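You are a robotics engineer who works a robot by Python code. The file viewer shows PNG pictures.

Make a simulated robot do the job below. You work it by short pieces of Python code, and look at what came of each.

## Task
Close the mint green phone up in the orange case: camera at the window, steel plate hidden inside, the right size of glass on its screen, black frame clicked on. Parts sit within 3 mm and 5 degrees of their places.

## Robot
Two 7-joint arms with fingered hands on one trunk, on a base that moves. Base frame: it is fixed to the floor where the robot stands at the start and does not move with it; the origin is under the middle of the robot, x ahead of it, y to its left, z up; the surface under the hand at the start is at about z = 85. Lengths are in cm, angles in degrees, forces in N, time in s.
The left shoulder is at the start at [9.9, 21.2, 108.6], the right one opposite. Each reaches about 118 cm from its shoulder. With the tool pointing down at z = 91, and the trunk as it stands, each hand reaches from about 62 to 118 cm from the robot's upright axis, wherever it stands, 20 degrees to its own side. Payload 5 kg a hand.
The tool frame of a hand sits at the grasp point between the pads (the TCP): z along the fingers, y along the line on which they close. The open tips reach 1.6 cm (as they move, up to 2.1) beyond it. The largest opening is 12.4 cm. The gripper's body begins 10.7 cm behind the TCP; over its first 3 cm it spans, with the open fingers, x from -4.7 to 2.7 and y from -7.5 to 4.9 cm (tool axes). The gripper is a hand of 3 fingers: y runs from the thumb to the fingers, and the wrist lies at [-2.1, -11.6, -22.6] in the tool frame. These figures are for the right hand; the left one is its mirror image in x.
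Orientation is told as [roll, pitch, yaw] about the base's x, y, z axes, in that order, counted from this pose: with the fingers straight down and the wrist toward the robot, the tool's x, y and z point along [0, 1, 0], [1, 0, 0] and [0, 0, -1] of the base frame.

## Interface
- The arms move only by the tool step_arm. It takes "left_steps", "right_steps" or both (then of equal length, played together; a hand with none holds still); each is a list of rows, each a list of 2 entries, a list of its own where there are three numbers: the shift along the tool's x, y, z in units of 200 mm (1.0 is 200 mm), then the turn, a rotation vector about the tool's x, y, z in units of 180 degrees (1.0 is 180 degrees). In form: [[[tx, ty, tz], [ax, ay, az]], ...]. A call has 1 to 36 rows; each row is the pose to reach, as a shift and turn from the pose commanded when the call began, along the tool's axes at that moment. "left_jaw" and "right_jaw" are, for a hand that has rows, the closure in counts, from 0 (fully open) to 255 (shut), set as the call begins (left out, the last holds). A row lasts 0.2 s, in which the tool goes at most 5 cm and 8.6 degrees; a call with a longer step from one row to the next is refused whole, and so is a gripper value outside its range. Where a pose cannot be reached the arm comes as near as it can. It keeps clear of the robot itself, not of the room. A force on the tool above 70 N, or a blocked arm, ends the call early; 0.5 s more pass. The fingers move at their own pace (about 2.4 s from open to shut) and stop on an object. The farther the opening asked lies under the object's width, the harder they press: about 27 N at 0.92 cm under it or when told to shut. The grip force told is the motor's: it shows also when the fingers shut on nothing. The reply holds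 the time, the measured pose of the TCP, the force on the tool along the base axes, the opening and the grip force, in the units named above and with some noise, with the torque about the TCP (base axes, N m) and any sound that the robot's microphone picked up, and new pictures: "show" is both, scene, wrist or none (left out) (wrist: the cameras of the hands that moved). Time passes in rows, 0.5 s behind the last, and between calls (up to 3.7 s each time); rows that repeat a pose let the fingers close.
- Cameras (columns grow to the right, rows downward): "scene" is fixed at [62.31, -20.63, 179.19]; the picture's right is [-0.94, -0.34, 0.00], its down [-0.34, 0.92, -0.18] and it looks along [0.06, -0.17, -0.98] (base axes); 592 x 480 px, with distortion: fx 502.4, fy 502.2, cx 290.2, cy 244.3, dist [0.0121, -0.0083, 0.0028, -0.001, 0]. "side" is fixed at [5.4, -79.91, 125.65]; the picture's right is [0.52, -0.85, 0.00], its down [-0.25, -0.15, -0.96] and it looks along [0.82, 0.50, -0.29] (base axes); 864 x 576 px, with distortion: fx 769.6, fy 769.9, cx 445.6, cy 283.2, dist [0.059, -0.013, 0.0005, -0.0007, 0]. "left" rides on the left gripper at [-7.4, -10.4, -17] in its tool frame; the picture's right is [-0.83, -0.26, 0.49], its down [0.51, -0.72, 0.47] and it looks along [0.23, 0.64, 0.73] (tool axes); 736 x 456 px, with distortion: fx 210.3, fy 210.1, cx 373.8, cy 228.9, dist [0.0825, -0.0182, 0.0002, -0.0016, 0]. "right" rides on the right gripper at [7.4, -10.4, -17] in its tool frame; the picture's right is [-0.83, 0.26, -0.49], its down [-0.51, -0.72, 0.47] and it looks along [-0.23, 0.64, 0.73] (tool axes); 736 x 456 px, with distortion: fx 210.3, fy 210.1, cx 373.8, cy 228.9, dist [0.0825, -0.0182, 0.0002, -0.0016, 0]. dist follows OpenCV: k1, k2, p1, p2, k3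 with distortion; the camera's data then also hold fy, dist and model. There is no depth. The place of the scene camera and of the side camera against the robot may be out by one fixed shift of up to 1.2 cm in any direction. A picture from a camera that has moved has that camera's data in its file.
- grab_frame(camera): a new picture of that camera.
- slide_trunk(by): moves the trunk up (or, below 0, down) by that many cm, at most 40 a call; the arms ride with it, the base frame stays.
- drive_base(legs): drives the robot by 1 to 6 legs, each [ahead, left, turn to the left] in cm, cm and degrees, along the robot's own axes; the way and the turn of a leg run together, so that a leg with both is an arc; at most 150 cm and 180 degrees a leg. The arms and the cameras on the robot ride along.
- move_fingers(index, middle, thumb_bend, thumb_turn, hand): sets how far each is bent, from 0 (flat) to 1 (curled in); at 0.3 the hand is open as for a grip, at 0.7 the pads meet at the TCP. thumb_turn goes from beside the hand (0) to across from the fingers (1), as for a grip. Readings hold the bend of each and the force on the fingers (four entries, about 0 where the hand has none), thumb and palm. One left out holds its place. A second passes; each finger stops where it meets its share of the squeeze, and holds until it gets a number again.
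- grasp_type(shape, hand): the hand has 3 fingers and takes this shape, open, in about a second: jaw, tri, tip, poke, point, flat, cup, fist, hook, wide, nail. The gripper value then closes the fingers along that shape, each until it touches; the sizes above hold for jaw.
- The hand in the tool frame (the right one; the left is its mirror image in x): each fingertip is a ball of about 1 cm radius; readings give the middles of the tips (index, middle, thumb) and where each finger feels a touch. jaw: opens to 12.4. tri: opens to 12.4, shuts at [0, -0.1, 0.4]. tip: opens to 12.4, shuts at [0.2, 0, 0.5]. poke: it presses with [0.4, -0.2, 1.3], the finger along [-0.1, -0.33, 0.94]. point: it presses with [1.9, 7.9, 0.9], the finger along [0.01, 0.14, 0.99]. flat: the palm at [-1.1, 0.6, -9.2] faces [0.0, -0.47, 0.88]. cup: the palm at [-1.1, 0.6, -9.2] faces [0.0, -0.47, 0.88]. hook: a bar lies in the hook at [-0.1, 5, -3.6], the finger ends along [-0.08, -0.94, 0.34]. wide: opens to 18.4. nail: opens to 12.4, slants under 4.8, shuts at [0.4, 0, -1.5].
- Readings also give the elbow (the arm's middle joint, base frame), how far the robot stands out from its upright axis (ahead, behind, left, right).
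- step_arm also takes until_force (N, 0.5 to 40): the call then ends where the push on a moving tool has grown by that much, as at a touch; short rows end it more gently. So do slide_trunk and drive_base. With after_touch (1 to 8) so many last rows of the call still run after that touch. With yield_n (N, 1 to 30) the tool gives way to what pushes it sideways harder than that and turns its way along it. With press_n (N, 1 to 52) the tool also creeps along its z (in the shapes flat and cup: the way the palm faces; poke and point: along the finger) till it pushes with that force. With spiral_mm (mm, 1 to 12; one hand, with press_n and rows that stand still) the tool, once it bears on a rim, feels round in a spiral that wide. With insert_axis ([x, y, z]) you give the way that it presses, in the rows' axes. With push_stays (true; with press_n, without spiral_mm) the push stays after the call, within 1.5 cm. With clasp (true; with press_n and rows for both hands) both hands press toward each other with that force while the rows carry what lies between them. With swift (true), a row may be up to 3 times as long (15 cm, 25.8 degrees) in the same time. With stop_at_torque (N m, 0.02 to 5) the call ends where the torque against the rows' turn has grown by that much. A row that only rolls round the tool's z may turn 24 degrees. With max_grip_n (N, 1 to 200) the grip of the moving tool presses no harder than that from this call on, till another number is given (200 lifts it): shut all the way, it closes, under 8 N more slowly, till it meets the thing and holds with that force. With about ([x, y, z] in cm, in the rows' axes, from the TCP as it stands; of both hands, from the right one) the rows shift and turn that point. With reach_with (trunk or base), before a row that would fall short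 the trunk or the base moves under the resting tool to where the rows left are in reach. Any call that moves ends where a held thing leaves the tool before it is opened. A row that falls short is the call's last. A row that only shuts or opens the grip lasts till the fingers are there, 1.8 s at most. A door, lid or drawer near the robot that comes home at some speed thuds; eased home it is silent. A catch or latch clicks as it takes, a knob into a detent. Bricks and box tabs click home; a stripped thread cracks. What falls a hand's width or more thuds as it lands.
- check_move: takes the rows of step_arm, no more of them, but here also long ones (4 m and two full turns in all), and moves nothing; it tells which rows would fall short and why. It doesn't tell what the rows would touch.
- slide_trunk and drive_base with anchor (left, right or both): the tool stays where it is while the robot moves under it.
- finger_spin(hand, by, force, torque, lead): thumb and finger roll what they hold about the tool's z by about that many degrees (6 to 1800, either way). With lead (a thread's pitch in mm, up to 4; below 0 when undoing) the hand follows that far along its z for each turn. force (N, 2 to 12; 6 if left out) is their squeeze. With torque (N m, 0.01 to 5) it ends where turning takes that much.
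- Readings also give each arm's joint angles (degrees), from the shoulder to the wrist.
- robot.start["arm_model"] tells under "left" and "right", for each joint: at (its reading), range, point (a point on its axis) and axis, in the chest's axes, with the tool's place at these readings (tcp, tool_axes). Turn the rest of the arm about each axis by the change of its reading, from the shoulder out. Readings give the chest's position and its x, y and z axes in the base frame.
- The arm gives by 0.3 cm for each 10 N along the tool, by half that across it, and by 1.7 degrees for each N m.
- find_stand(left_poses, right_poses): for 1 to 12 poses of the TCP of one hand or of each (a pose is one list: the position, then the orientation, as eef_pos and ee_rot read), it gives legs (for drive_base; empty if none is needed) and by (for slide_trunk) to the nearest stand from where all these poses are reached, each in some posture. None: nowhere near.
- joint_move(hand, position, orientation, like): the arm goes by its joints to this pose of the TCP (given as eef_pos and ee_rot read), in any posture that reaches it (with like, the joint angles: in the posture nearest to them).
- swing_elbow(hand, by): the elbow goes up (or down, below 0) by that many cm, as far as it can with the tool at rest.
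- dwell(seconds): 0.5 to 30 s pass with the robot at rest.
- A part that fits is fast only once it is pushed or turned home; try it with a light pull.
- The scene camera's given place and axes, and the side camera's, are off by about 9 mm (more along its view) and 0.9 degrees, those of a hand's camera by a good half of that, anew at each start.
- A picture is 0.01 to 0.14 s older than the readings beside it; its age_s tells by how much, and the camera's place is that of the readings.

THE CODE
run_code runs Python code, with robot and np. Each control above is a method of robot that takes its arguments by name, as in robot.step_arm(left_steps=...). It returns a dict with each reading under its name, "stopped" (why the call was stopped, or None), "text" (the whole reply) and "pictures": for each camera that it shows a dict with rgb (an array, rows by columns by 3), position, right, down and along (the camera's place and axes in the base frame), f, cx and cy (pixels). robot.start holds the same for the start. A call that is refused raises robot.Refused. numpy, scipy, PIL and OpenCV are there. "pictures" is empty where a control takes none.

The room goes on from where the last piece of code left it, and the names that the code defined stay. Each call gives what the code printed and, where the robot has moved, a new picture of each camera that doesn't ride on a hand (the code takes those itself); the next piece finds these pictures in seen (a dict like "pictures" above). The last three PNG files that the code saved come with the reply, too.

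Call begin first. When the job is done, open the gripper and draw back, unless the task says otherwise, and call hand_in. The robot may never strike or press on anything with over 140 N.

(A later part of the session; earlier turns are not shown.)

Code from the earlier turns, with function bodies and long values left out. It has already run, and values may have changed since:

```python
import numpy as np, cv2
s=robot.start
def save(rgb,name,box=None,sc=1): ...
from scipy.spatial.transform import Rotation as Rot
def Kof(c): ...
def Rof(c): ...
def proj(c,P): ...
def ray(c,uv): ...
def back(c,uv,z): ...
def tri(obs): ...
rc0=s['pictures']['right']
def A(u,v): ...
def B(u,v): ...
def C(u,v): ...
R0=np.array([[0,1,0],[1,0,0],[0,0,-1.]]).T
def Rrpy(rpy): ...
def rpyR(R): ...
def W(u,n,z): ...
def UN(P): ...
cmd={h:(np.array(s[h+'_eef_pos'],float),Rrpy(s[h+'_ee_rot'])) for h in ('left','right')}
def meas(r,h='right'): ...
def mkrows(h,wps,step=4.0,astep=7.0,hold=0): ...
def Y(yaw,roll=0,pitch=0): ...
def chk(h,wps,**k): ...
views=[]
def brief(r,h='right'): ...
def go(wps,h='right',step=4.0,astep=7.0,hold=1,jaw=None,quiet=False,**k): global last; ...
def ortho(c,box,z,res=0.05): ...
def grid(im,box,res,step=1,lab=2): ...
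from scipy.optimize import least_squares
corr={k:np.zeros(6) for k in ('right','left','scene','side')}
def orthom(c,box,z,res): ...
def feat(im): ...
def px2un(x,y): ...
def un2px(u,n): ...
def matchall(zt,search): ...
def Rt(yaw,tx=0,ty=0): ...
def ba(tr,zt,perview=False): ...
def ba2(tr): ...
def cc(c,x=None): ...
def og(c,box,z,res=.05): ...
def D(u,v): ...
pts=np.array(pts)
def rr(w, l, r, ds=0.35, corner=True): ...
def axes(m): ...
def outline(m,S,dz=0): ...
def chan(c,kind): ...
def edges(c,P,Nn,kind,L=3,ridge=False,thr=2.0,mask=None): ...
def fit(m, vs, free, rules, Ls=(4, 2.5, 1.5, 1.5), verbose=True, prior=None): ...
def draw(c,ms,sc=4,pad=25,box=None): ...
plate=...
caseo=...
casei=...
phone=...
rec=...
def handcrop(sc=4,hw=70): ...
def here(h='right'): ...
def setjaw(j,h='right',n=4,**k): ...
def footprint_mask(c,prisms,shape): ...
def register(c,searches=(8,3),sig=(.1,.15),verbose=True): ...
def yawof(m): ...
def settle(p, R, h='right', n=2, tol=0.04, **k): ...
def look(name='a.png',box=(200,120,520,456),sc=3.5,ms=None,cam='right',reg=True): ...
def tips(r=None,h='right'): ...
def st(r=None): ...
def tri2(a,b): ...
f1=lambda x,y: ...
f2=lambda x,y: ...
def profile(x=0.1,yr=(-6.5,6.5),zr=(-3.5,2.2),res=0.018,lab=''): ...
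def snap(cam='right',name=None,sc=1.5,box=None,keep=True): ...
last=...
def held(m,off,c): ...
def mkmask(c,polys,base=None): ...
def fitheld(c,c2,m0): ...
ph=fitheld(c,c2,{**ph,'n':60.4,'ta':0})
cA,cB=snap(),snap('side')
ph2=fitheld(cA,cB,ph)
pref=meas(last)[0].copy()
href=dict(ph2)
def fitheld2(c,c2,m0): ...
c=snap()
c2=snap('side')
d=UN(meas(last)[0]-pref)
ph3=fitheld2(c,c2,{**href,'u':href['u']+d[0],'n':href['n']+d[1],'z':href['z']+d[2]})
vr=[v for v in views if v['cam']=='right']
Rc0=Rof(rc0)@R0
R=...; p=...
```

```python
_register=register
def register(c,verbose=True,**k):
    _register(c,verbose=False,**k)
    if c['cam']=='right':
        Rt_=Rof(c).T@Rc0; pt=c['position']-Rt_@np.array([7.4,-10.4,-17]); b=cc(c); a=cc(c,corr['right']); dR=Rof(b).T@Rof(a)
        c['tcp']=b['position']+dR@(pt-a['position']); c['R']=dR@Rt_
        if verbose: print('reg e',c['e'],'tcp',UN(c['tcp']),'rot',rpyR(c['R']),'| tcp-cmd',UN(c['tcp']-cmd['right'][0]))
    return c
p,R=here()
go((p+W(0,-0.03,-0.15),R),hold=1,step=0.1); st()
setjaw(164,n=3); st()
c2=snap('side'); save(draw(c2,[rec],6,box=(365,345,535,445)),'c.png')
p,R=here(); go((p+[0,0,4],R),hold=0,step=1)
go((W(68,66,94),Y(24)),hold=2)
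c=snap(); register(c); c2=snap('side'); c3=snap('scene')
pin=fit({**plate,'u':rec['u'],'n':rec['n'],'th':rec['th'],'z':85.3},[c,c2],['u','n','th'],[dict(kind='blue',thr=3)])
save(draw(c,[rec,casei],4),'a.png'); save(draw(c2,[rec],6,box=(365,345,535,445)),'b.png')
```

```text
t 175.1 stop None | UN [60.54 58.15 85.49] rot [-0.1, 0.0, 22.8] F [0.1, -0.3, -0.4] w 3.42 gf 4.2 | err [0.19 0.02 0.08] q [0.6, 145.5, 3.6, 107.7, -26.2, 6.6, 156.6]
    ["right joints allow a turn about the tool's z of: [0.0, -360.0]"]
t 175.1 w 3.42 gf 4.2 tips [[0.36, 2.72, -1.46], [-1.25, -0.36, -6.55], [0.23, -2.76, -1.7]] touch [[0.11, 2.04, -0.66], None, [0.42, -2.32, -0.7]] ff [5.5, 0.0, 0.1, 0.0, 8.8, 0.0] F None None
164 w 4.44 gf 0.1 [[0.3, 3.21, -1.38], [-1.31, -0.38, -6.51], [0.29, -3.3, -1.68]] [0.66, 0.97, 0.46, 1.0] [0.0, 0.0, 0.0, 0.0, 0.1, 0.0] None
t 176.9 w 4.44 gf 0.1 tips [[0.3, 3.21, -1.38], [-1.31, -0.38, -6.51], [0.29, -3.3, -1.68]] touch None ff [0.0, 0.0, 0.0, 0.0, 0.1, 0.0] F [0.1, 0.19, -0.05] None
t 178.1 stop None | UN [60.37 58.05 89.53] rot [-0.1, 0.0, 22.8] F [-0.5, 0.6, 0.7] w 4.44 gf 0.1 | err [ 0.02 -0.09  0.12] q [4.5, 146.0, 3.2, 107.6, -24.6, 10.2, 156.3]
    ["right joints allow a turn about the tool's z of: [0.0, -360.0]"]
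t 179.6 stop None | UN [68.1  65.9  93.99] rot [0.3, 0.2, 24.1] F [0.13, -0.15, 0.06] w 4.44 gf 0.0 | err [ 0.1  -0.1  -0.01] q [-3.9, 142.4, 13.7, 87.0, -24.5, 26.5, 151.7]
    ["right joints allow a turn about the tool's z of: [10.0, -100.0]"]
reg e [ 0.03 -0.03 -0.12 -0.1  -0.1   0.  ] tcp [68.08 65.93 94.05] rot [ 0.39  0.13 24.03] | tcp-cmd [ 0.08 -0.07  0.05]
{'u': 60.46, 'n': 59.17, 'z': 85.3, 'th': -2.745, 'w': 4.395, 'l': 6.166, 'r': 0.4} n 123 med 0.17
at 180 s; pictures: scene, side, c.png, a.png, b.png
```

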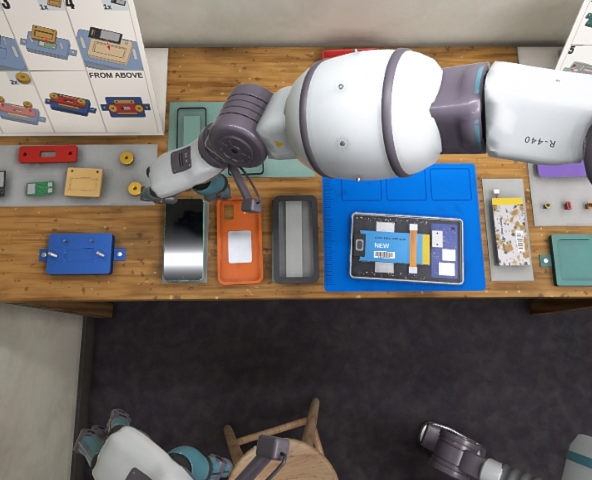

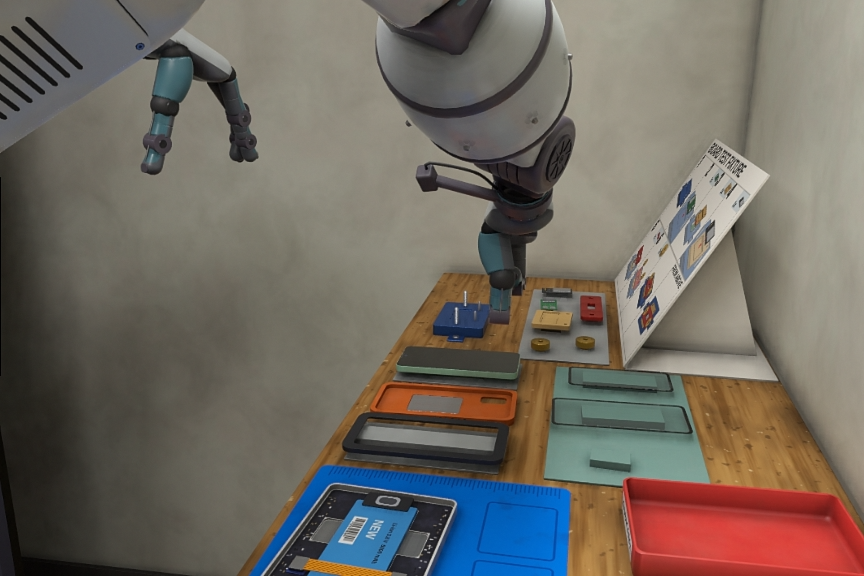

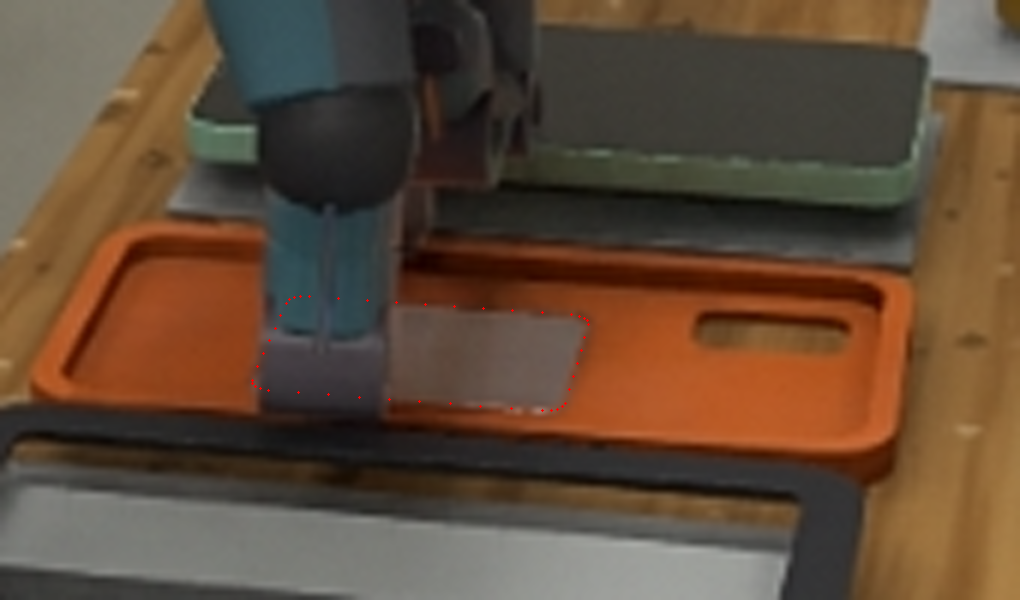

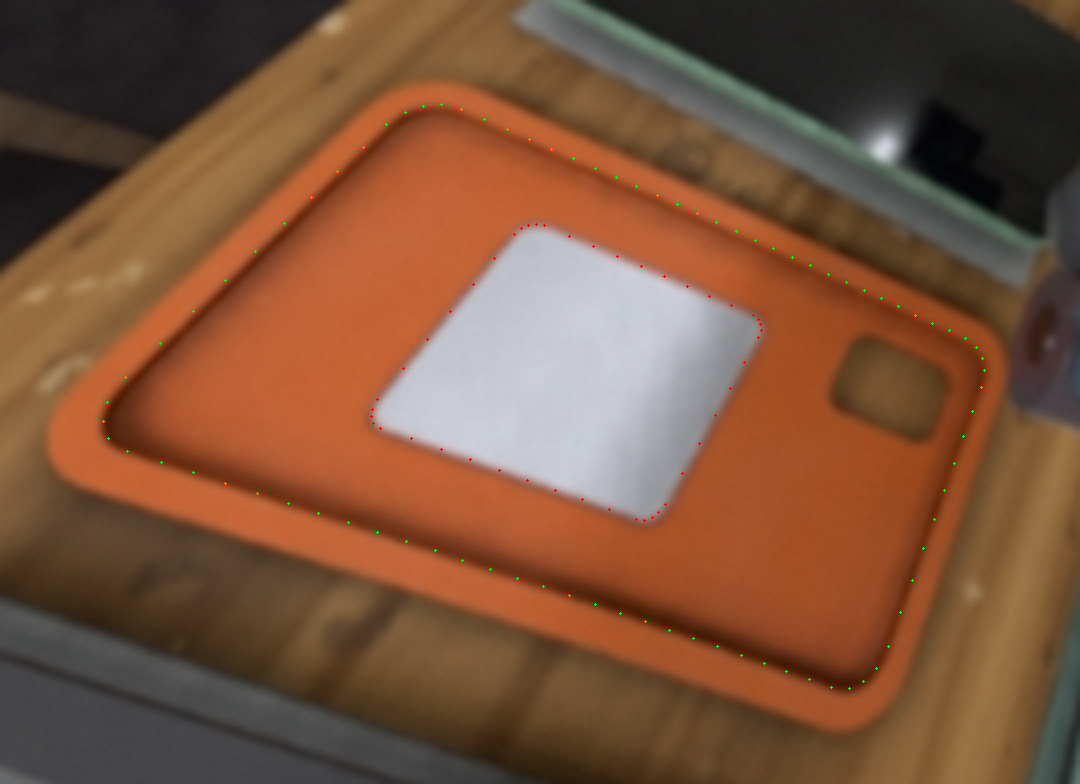

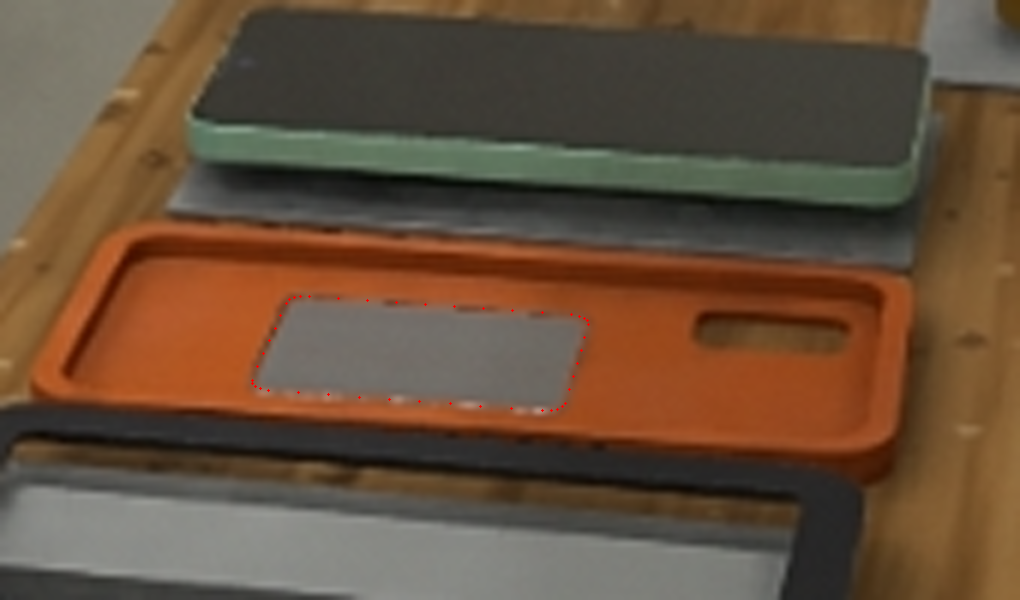

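```python
fit(pin,[c,c2,c3],['u','n','th','z','ta','tb'],[dict(kind='blue',thr=3,cams=['right','side'])])
AM=s['arm_model']
def fk(q,h='right'):
    a=AM[h]; R=np.eye(3); t=np.zeros(3); pts=[]
    for i in range(7):
        ax=np.array(a['axis'][i]); ax/=np.linalg.norm(ax); p=np.array(a['point'][i]); pts.append(R@p+t)
        Ri=Rot.from_rotvec(ax*np.radians(q[i]-a['at'][i])).as_matrix(); t=t+R@(p-Ri@p); R=R@Ri
    return R@np.array(a['tcp'])+t,R@np.array(a['tool_axes']).T,np.array(pts)
def chest(r): return np.array(r['chest position']),np.array(r['chest axes']).T
cp,cR=chest(last); p,R,pts=fk(last['right_joint angles']); print(cp+cR@p,last['right_eef_pos'],rpyR(cR@R),cp+cR@pts[3],last['right_elbow'])
def ik(pw,Rw,q0,cp,cR,h='right',marg=0):
    rg=np.array(AM[h]['range']); pt=cR.T@(pw-cp); Rt_=cR.T@Rw; mid=rg.mean(1); hw=(rg[:,1]-rg[:,0])/2
    def f(q):
        p,R,_=fk(q,h); return np.r_[p-pt,np.degrees(Rot.from_matrix(R@Rt_.T).as_rotvec())*.5,0.03*((q-mid)/hw)**5]
    r=least_squares(f,np.clip(q0,rg[:,0]+.1,rg[:,1]-.1),bounds=(rg[:,0],rg[:,1]),max_nfev=60)
    return r.x,np.linalg.norm(r.fun[:6]),np.min(hw-np.abs(r.x-mid))
def stand(dx,dy,dh):
    Rz=Rot.from_euler('z',dh,degrees=True).as_matrix(); b=np.array([-0.07,0.53,0]); return b+[dx,dy,0]+Rz@(cp-b),Rz@cR
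for stn in [(0,0,0),(0,0,10),(0,0,15),(0,0,20),(5,-2,15),(8,-3,20),(8,0,20),(10,0,0)]:
    a,b=stand(*stn); out=[]
    for pw,yw,q0 in [(W(70.75,60.2,87.2),22,[0,140,10,90,-20,20,150]),(W(70.75,60.2,93),22,[0,140,10,90,-20,20,150]),(W(60.5,60.3,93),110,[-12,133,34,85,-21,76,78]),(W(60.5,60.3,92),203,[-20,140,40,70,-30,100,10]),(W(60.5,60.3,87),203,[-20,140,40,70,-30,100,10])]:
        q,e,m=ik(pw,Y(yw),np.array(q0,float),a,b); out.append((round(e,2),round(m,1)))
    print(stn,[tuple(map(float,o)) for o in out],np.round(q))
print(chk('right',[(W(70.75,60.2,93),Y(22)),(W(70.75,60.2,87.2),Y(22)),(W(70.75,60.2,92),Y(22)),(W(58,60.3,92),Y(110)),(W(58,60.3,92),Y(203)),(W(60.5,60.3,92),Y(203)),(W(60.5,60.3,87),Y(203))]))
```

```text
Traceback (most recent call last):
  File "code38", line 2, in <module>
    fit(pin,[c,c2,c3],['u','n','th','z','ta','tb'],[dict(kind='blue',thr=3,cams=['right','side'])])
    ~~~^^^^^^^^^^^^^^^^^^^^^^^^^^^^^^^^^^^^^^^^^^^^^^^^^^^^^^^^^^^^^^^^^^^^^^^^^^^^^^^^^^^^^^^^^^^^
  File "code14", line 61, in fit
    r=least_squares(f,[m[k] for k in free],loss='cauchy',f_scale=0.35); m.update(zip(free,r.x))
                       ~^^^
KeyError: 'ta'
at 180 s; pictures: none, as the robot has not moved
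```

```python
fit({**pin,'ta':0,'tb':0},[c,c2,c3],['u','n','th','z','ta','tb'],[dict(kind='blue',thr=3)])
AM=s['arm_model']
def fk(q,h='right'):
    a=AM[h]; R=np.eye(3); t=np.zeros(3); pts=[]
    for i in range(7):
        ax=np.array(a['axis'][i]); ax/=np.linalg.norm(ax); p=np.array(a['point'][i]); pts.append(R@p+t)
        Ri=Rot.from_rotvec(ax*np.radians(q[i]-a['at'][i])).as_matrix(); t=t+R@(p-Ri@p); R=R@Ri
    return R@np.array(a['tcp'])+t,R@np.array(a['tool_axes']).T,np.array(pts)
def chest(r): return np.array(r['chest position']),np.array(r['chest axes']).T
cp,cR=chest(last); p,R,pts=fk(last['right_joint angles']); print(cp+cR@p,last['right_eef_pos'],rpyR(cR@R),cp+cR@pts[3],last['right_elbow'])
def ik(pw,Rw,q0,cp,cR,h='right',marg=0):
    rg=np.array(AM[h]['range']); pt=cR.T@(pw-cp); Rt_=cR.T@Rw; mid=rg.mean(1); hw=(rg[:,1]-rg[:,0])/2
    def f(q):
        p,R,_=fk(q,h); return np.r_[p-pt,np.degrees(Rot.from_matrix(R@Rt_.T).as_rotvec())*.5,0.03*((q-mid)/hw)**5]
    r=least_squares(f,np.clip(q0,rg[:,0]+.1,rg[:,1]-.1),bounds=(rg[:,0],rg[:,1]),max_nfev=60)
    return r.x,np.linalg.norm(r.fun[:6]),np.min(hw-np.abs(r.x-mid))
def stand(dx,dy,dh):
    Rz=Rot.from_euler('z',dh,degrees=True).as_matrix(); b=np.array([-0.07,0.53,0]); return b+[dx,dy,0]+Rz@(cp-b),Rz@cR
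for stn in [(0,0,0),(0,0,10),(0,0,15),(0,0,20),(5,-2,15),(8,-3,20),(8,0,20),(10,0,0)]:
    a,b=stand(*stn); out=[]
    for pw,yw,q0 in [(W(70.75,60.2,87.2),22,[0,140,10,90,-20,20,150]),(W(70.75,60.2,93),22,[0,140,10,90,-20,20,150]),(W(60.5,60.3,93),110,[-12,133,34,85,-21,76,78]),(W(60.5,60.3,92),203,[-20,140,40,70,-30,100,10]),(W(60.5,60.3,87),203,[-20,140,40,70,-30,100,10])]:
        q,e,m=ik(pw,Y(yw),np.array(q0,float),a,b); out.append((round(e,2),round(m,1)))
    print(stn,[tuple(map(float,o)) for o in out],np.round(q))
print(chk('right',[(W(70.75,60.2,93),Y(22)),(W(70.75,60.2,87.2),Y(22)),(W(70.75,60.2,92),Y(22)),(W(58,60.3,92),Y(110)),(W(58,60.3,92),Y(203)),(W(60.5,60.3,92),Y(203)),(W(60.5,60.3,87),Y(203))]))
```

```text
{'u': 60.476, 'n': 59.145, 'z': 85.2, 'th': -2.627, 'w': 4.395, 'l': 6.166, 'r': 0.4, 'ta': -0.675, 'tb': 0.416} n 186 med 0.2
[ 86.67 -38.34  94.02] [86.67, -38.33, 93.99] [ 0.35  0.23 24.  ] [ 37.37 -49.73 135.67] [37.51, -49.76, 135.69]
(0, 0, 0) [(0.0, 0.0), (0.0, 0.6), (0.0, 14.1), (0.0, 1.6), (0.0, 2.5)] [-32. 145.  52.  74. -62. 109.   6.]
(0, 0, 10) [(0.0, 4.8), (0.0, 4.6), (0.0, 26.4), (0.0, 9.9), (0.0, 11.3)] [-19. 136.  32.  81. -56. 102.   4.]
(0, 0, 15) [(0.0, 7.6), (0.0, 6.6), (0.0, 31.3), (0.0, 12.8), (0.0, 14.6)] [-12. 132.  21.  84. -54.  99.   3.]
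(0, 0, 20) [(0.0, 11.8), (0.0, 9.3), (0.0, 30.1), (0.0, 14.7), (0.0, 17.4)] [ -4. 130.  10.  87. -52.  97.   1.]
(5, -2, 15) [(0.0, 5.8), (0.0, 3.8), (0.0, 34.9), (0.0, 14.6), (0.0, 17.0)] [ -7. 130.  20.  94. -54.  97.   9.]
(8, -3, 20) [(0.0, 6.5), (0.0, 4.5), (0.0, 21.1), (0.0, 17.3), (0.0, 19.9)] [  6. 127.   6. 102. -53.  94.  11.]
(8, 0, 20) [(0.0, 9.3), (0.0, 8.1), (0.0, 16.5), (0.0, 16.4), (0.0, 19.6)] [  8. 127.   1. 101. -53.  93.   7.]
(10, 0, 0) [(0.0, 0.0), (0.0, 0.0), (0.0, 24.1), (0.0, 8.3), (0.0, 9.4)] [-22. 138.  44.  94. -58. 103.  14.]
every row is in reach
right fingertips at the last pose, as now bent (base frame): [[74.8, -37.2, 88.4], [77.6, -34.3, 92.7], [80.8, -34.7, 88.7]]
at 180 s; pictures: scene, side
```

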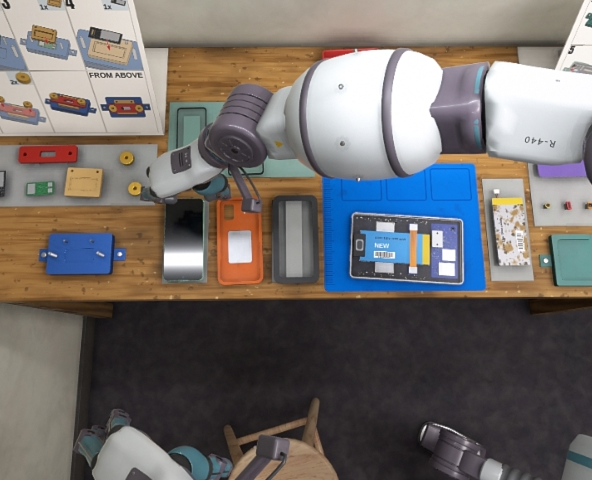

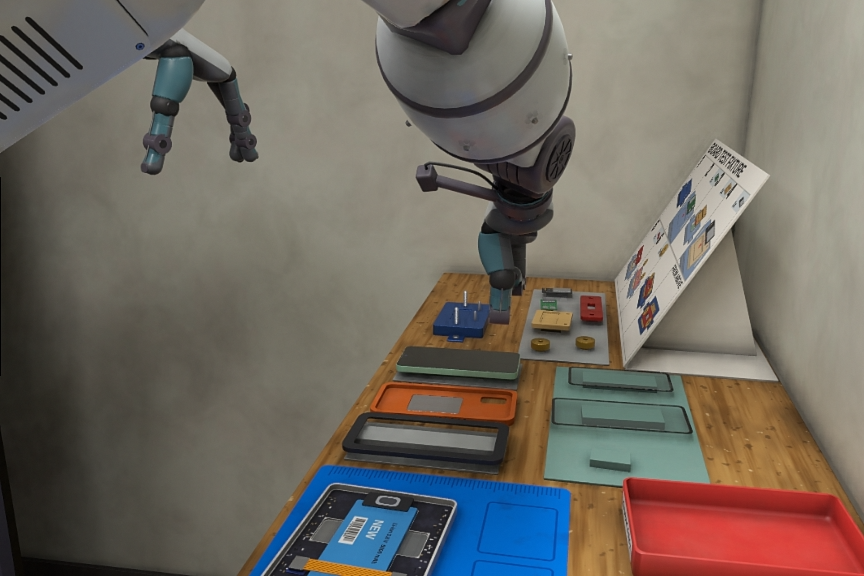

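```python
go((W(55,72,102),Y(24)),hold=1)
robot.grasp_type(shape='jaw',hand='right')
r=robot.drive_base(legs=[[0,0,15]]); last=r; print(r['text'])
for h in ('left','right'): cmd[h]=meas(r,h)
```

```text
t 181.3 stop None | UN [ 55.04  71.87 101.95] rot [0.1, -0.1, 24.0] F [0.1, -0.3, 0.3] w 4.44 gf 0.0 | err [ 0.04 -0.13 -0.05] q [15.8, 132.9, 2.7, 93.7, -28.6, 35.5, 147.9]
    ["right joints allow a turn about the tool's z of: [20.0, -350.0]"]
time_s: 183.9
left_eef_pos: [70.45, 14.31, 112.95]
left_ee_rot: [0.0, 0.0, 14.8]
left_force: [0.2, 0.4, -0.8]
left_moment: [0.0, 0.0, 0.0]
left_grip_width: 12.34
left_gripper_force: 0.1
left_shape: jaw
left_bend: [0.3, 0.3, 0.3, 0.97]
left_finger forces: [0.0, 0.0, 0.0, 0.1, 0.0, 0.0]
left_fingertips: [[-0.88, 7.12, 0.43], [1.64, 7.09, 0.52], [-0.07, -7.24, 0.19]]
left_joint angles: [126.5, 19.6, -55.7, 105.3, 59.0, -115.2, 67.9]
left_elbow: [45.62, 47.52, 110.99]
right_eef_pos: [86.38, -27.31, 102.03]
right_ee_rot: [0.1, 0.2, 38.8]
right_force: [-1.1, 0.5, -0.4]
right_moment: [0.0, 0.03, 0.03]
right_grip_width: 12.16
right_gripper_force: 0.1
right_shape: jaw
right_bend: [0.31, 0.3, 0.33, 0.97]
right_finger forces: [0.0, 0.0, 0.1, 0.0, 0.0, 0.0]
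right_fingertips: [[0.93, 7.1, 0.33], [-1.58, 7.16, 0.46], [0.11, -7.18, 0.16]]
right_joint angles: [15.9, 132.9, 2.6, 93.7, -28.6, 35.5, 147.9]
right_elbow: [38.17, -47.82, 137.9]
trunk travel left (down, up): [-27.5, 28.9]
robot x, y, heading: [0.0, -0.06, 14.9]
stands out: [86.4, 29.7, 43.1, 66.3]
chest position: [7.99, 2.19, 109.81]
chest axes: [[0.7806, 0.2056, -0.5902], [-0.2551, 0.9669, -0.0005], [0.5706, 0.151, 0.8072]]
at 184 s; pictures: scene, side
```

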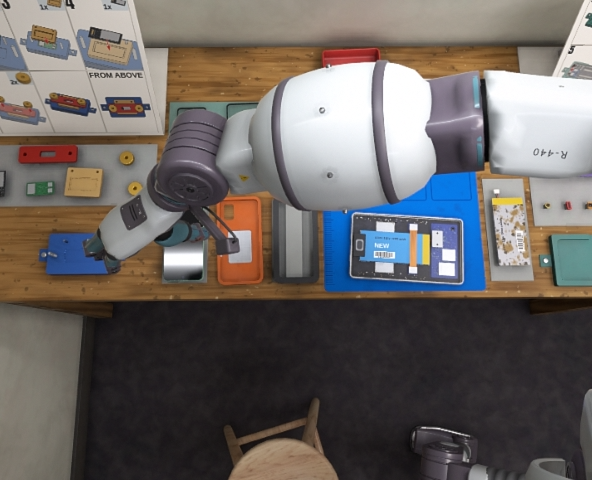

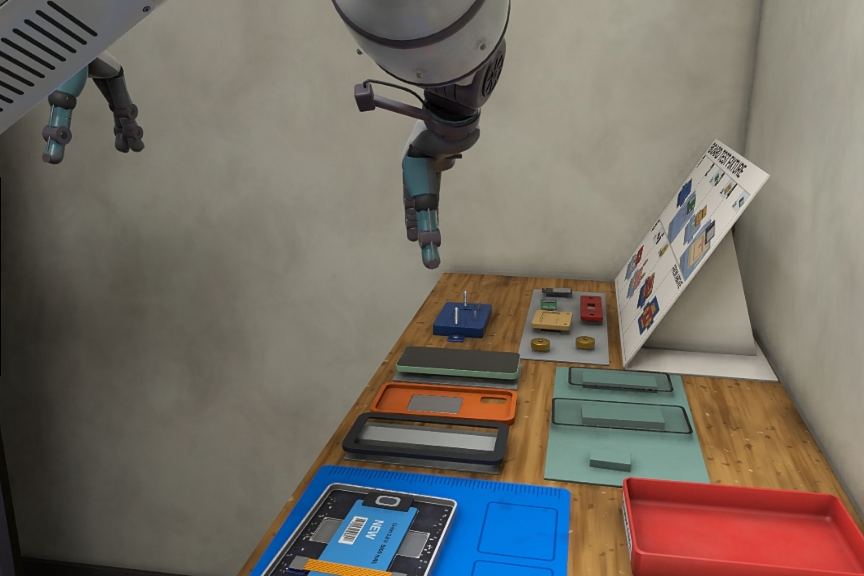

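```python
def relabel(c): cmd['right']=(c['tcp'].copy(),c['R'].copy())
go((W(66,68,95),Y(22)),hold=2); c=snap(); register(c); relabel(c); vA=c
wp=[(W(60.5,60.3,94),Y(110)),(W(60.5,60.3,94),Y(203))]; print(chk('right',wp))
go(wp[0],hold=0); go(wp[1],hold=2); c=snap(); register(c); vB=c; print(UN(last['right_elbow']))
save(draw(c,[caseo,casei,phone,rec],2,box=(0,0,736,456)),'a.png')
go((W(59,55,94),Y(203)),hold=2); c=snap(); register(c); vC=c
save(draw(c,[caseo,casei,phone,rec],2,box=(0,0,736,456)),'b.png')
```

```text
t 185.7 stop None | UN [65.92 68.03 95.06] rot [0.0, 0.0, 21.8] F [0.31, -0.13, 0.0] w 12.16 gf 0.1 | err [-0.08  0.03  0.06] q [20.5, 129.9, -13.3, 94.5, -30.9, 26.0, 153.9]
    ["right joints allow a turn about the tool's z of: [20.0, -350.0]"]
reg e [-0.06 -0.04 -0.15 -0.02  0.04  0.08] tcp [65.94 68.09 95.05] rot [ 0.1  -0.11 21.8 ] | tcp-cmd [-0.06  0.09  0.05]
right hand would fall short: row 13 (row 13: joint 2, 7 at its end (1 is at the shoulder); short by 0.2 cm and 164.0 degrees; another posture of the arm reaches the last pose; with reach_with the robot looks for a place from which the rows are in reach)
right fingertips at the last pose, as now bent (base frame): [[71.4, -39.3, 93.5], [70.3, -37.1, 93.4], [84.2, -33.0, 93.7]]
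t 188.7 stop None | UN [60.42 60.39 93.84] rot [-0.4, 0.3, 110.5] F [0.6, -0.1, -0.5] w 12.16 gf 0.1 | err [-0.08  0.09 -0.16] q [1.4, 116.9, 19.5, 81.7, -27.7, 81.5, 78.0]
    ["right joints allow a turn about the tool's z of: [100.0, -270.0]"]
t 192.0 stop None | UN [60.57 60.2  93.97] rot [0.2, 0.1, -156.6] F [0.78, 0.0, -0.14] w 12.16 gf 0.1 | err [ 0.07 -0.1  -0.03] q [-8.4, 130.8, 26.3, 83.2, -55.3, 107.3, 3.5]
    ["right joints allow a turn about the tool's z of: [190.0, -180.0]"]
reg e [ 0.04 -0.05  0.03  0.01  0.37 -0.1 ] tcp [60.5  60.26 93.85] rot [   0.49    0.45 -156.51] | tcp-cmd [-0.   -0.04 -0.15]
[ 29.57  59.18 129.31]
t 193.0 stop None | UN [58.86 55.19 93.91] rot [0.3, 0.1, -156.7] F [-0.56, 0.7, 0.18] w 12.16 gf 0.0 | err [-0.14  0.19 -0.09] q [-5.9, 131.2, 26.5, 90.7, -52.6, 105.3, 10.2]
    ["right joints allow a turn about the tool's z of: [180.0, -180.0]"]
reg e [ 0.1   0.    0.16  0.11  0.39 -0.12] tcp [58.85 55.24 93.71] rot [   0.75    0.51 -156.63] | tcp-cmd [-0.15  0.24 -0.29]
at 193 s; pictures: scene, side, a.png, b.png
```

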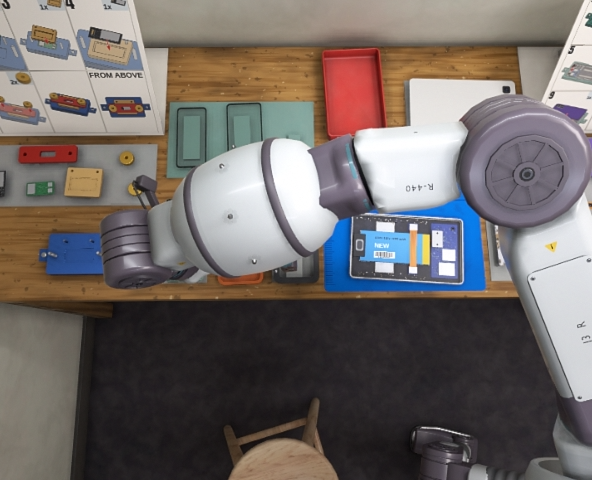

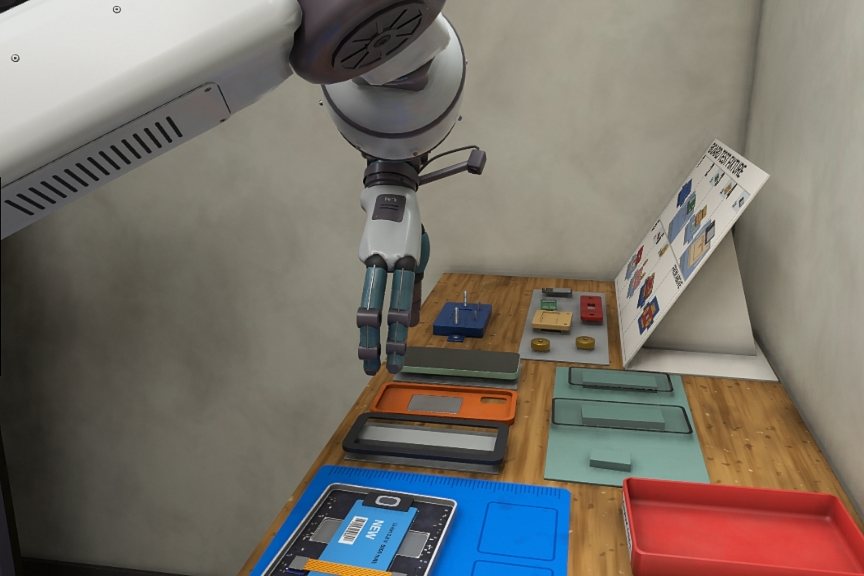

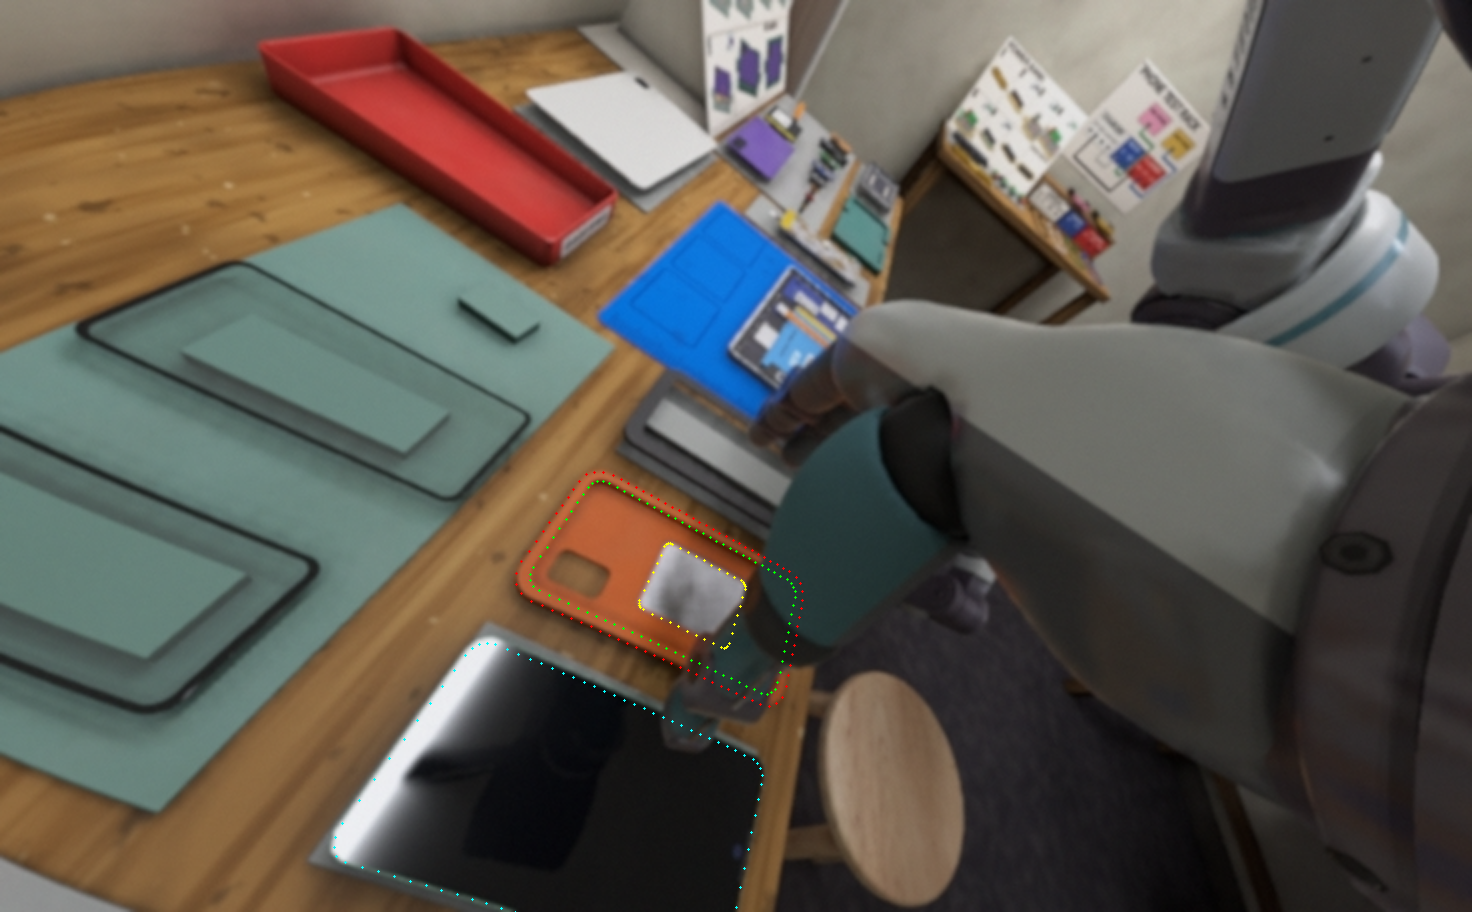

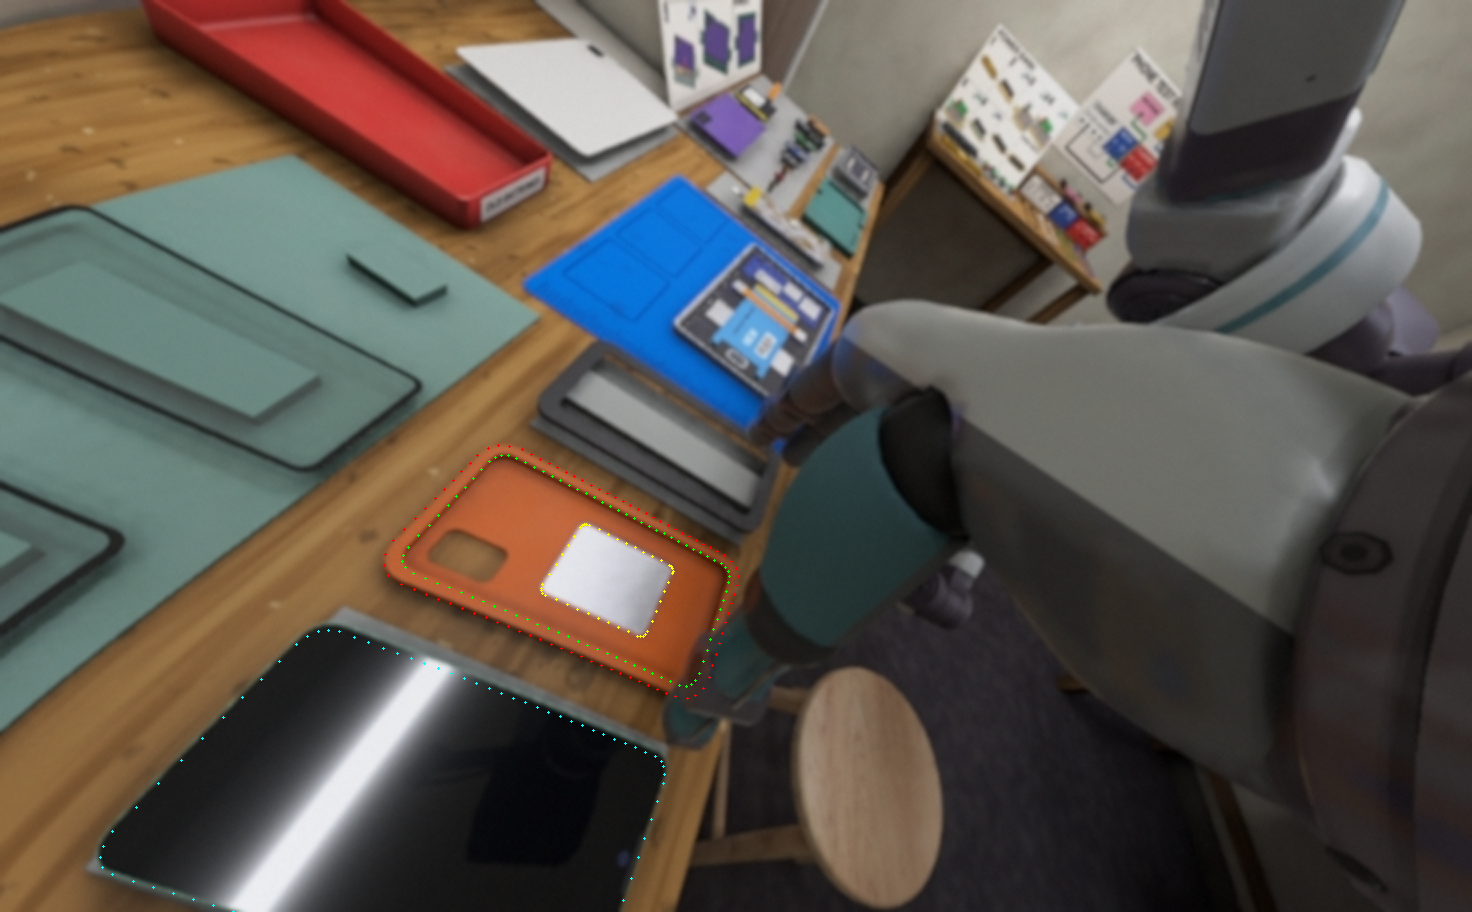

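```python
go((W(60.5,60.3,94),Y(110)),hold=0,quiet=True)
Rph=Y(yawof(phone)); pg=W(phone['u'],phone['n'],0)-Rph@np.array([-0.15,0,0])
go((pg+[0,0,91],Rph),hold=2,jaw=96)
c=snap(); register(c); relabel(c)
go((pg+[0,0,89],Rph),hold=2,step=1); st()
c=snap(); register(c); 
go((pg+[0,0,87.3],Rph),hold=2,step=0.2,until_force=3); st()
c=snap(); register(c); c2=snap('side')
save(draw(c,[phone,caseo],4,box=(220,140,480,380)),'a.png'); save(draw(c2,[phone],6,box=(365,310,535,420)),'b.png')
```

```text
t 199.5 stop None | UN [70.69 60.09 90.84] rot [0.2, 0.0, 22.4] F [0.15, -0.03, 0.28] w 7.69 gf 0.0 | err [-0.06  0.05 -0.16] q [9.4, 140.7, -11.1, 98.4, -9.8, 15.2, 143.6]
    ["right joints allow a turn about the tool's z of: [10.0, -360.0]"]
reg e [-0.09  0.   -0.11 -0.1  -0.13 -0.04] tcp [70.69 60.11 90.87] rot [ 0.25 -0.07 22.24] | tcp-cmd [-0.06  0.07 -0.13]
t 200.3 stop None | UN [70.76 59.84 89.03] rot [-0.4, 0.0, 21.8] F [0.16, -0.5, -0.62] w 7.69 gf 0.0 | err [ 0.01 -0.2   0.03] q [7.7, 140.8, -10.9, 98.9, -9.6, 12.8, 143.4]
    ["right joints allow a turn about the tool's z of: [10.0, -360.0]"]
t 200.3 w 7.69 gf 0.0 tips [[0.87, 4.75, 0.44], [-1.63, 4.93, 0.43], [0.0, -4.99, 0.26]] touch None ff [0.1, 0.1, 0.0, 0.0, 0.0, 0.0] F [0.16, -0.5, -0.62] None
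reg e [-0.03  0.07 -0.09 -0.08 -0.07  0.  ] tcp [70.81 59.97 89.04] rot [-0.36 -0.05 21.8 ] | tcp-cmd [ 0.06 -0.07  0.04]
t 202.7 stop None | UN [70.69 59.86 87.49] rot [-0.4, 0.1, 21.8] F [0.32, 0.39, -0.43] w 7.69 gf 0.1 | err [-0.06 -0.18  0.19] q [6.3, 140.0, -10.4, 98.9, -9.5, 11.5, 142.8]
    ["right joints allow a turn about the tool's z of: [10.0, -360.0]"]
t 202.7 w 7.69 gf 0.1 tips [[0.87, 4.75, 0.44], [-1.63, 4.93, 0.43], [0.0, -4.99, 0.26]] touch None ff [0.0, 0.0, 0.0, 0.0, 0.0, 0.0] F [0.32, 0.39, -0.43] None
reg e [ 0.02  0.08  0.06 -0.02 -0.08 -0.16] tcp [70.79 60.04 87.43] rot [-0.33 -0.04 21.75] | tcp-cmd [0.04 0.   0.13]
at 203 s; pictures: scene, side, a.png, b.png
```

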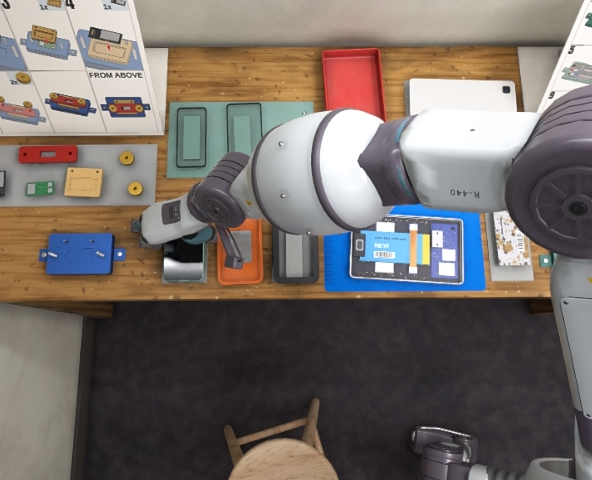

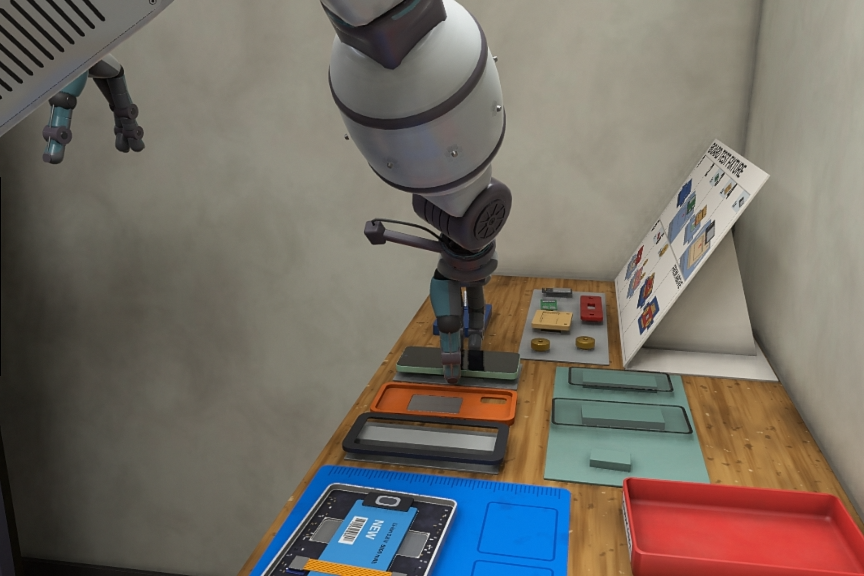

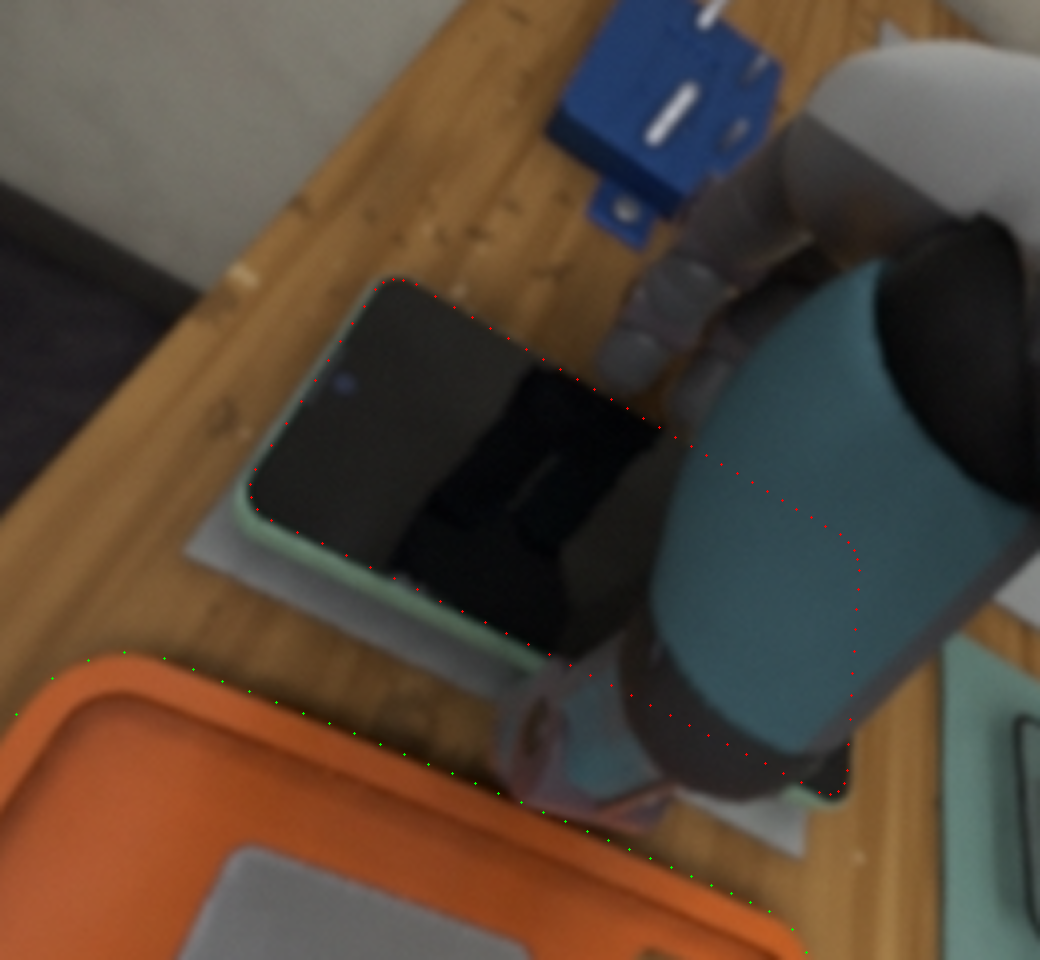

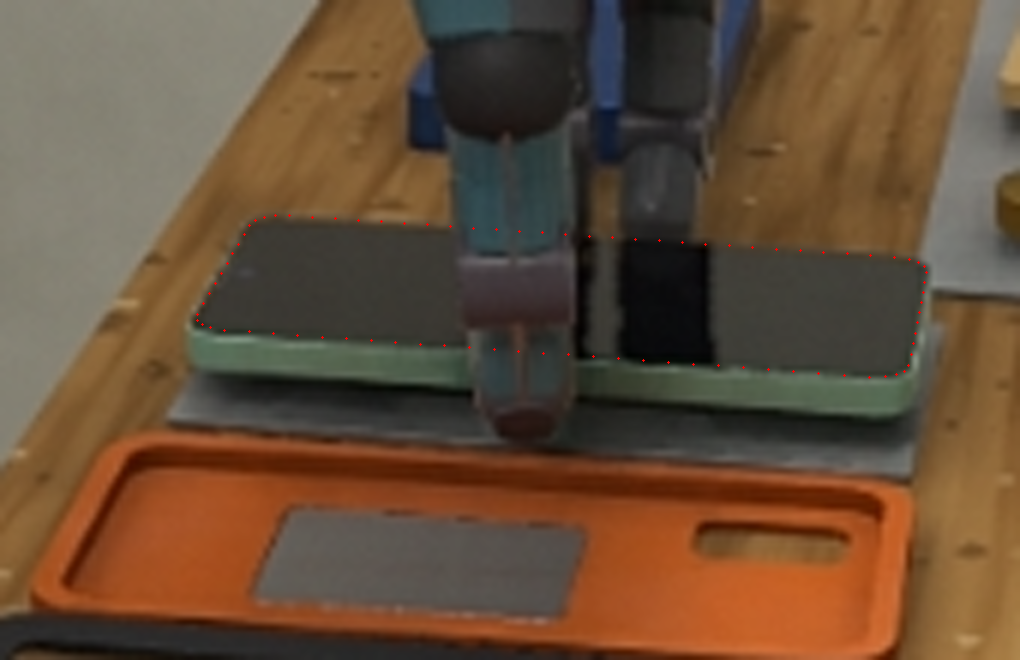

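```python
p,R=here(); go((p-[0,0,0.15],R),hold=1,quiet=True)
setjaw(135,n=8,max_grip_n=12); st()
c=snap(); register(c); g0=c
p,R=here(); go((p+[0,0,0.6],R),hold=2,step=0.2); st()
cs_=[snap('side')]
for i in range(2):
    last=robot.dwell(seconds=2); st(); cs_.append(snap('side'))
c=snap(); register(c); c2=cs_[-1]
save(draw(c,[phone,caseo],4,box=(220,140,480,380)),'a.png'); save(np.vstack([draw(k,[phone],6,box=(385,330,535,395)) for k in cs_]),'b.png')
```

```text
135 w 6.62 gf 12.3 [[0.88, 4.21, 0.46], [-1.59, 4.29, 0.51], [0.08, -4.46, 0.46]] [0.49, 0.49, 0.49, 1.0] [8.3, 3.8, 0.0, 0.0, 11.8, 0.0] None
t 205.8 w 6.62 gf 12.3 tips [[0.88, 4.21, 0.46], [-1.59, 4.29, 0.51], [0.08, -4.46, 0.46]] touch [[0.89, 3.56, 0.49], [-1.59, 3.46, 0.49], [0.06, -3.7, 0.35]] ff [8.3, 3.8, 0.0, 0.0, 11.8, 0.0] F [0.27, -0.08, 0.18] None
reg e [ 0.15  0.04 -0.02 -0.14 -0.07 -0.08] tcp [70.8  60.04 87.23] rot [-0.33 -0.13 21.77] | tcp-cmd [0.05 0.01 0.08]
t 207.2 stop None | UN [70.78 59.8  87.8 ] rot [-0.4, 0.1, 21.8] F [0.02, 0.05, -1.91] w 6.61 gf 11.7 | err [ 0.03 -0.24  0.05] q [6.7, 140.3, -10.6, 99.1, -9.3, 11.7, 142.7]
    ["right joints allow a turn about the tool's z of: [10.0, -360.0]"]
t 207.2 w 6.61 gf 11.7 tips [[0.88, 4.21, 0.46], [-1.59, 4.29, 0.51], [0.08, -4.46, 0.46]] touch [[0.94, 3.44, 0.46], [-1.62, 3.53, 0.45], [-0.01, -3.75, 0.4]] ff [8.1, 3.7, 0.0, 0.0, 11.9, 0.0] F [0.02, 0.05, -1.91] None
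t 209.2 w 6.59 gf 12.3 tips [[0.79, 4.25, 0.53], [-1.59, 4.29, 0.51], [0.0, -4.53, 0.33]] touch [[0.81, 3.52, 0.6], [-1.59, 3.52, 0.51], [0.07, -3.69, 0.29]] ff [7.9, 3.8, 0.0, 0.0, 11.7, 0.0] F [0.02, 0.05, -1.83] None
t 211.2 w 6.59 gf 11.7 tips [[0.79, 4.25, 0.53], [-1.59, 4.29, 0.51], [0.0, -4.53, 0.33]] touch [[0.8, 3.52, 0.47], [-1.59, 3.47, 0.55], [-0.02, -3.69, 0.27]] ff [7.8, 3.7, 0.0, 0.1, 11.6, 0.1] F [-0.15, 0.17, -1.67] None
reg e [ 0.07 -0.03 -0.14 -0.14 -0.13  0.01] tcp [70.76 59.99 87.82] rot [-0.33 -0.12 21.8 ] | tcp-cmd [ 0.01 -0.05  0.07]
at 211 s; pictures: scene, side, a.png, b.png
```

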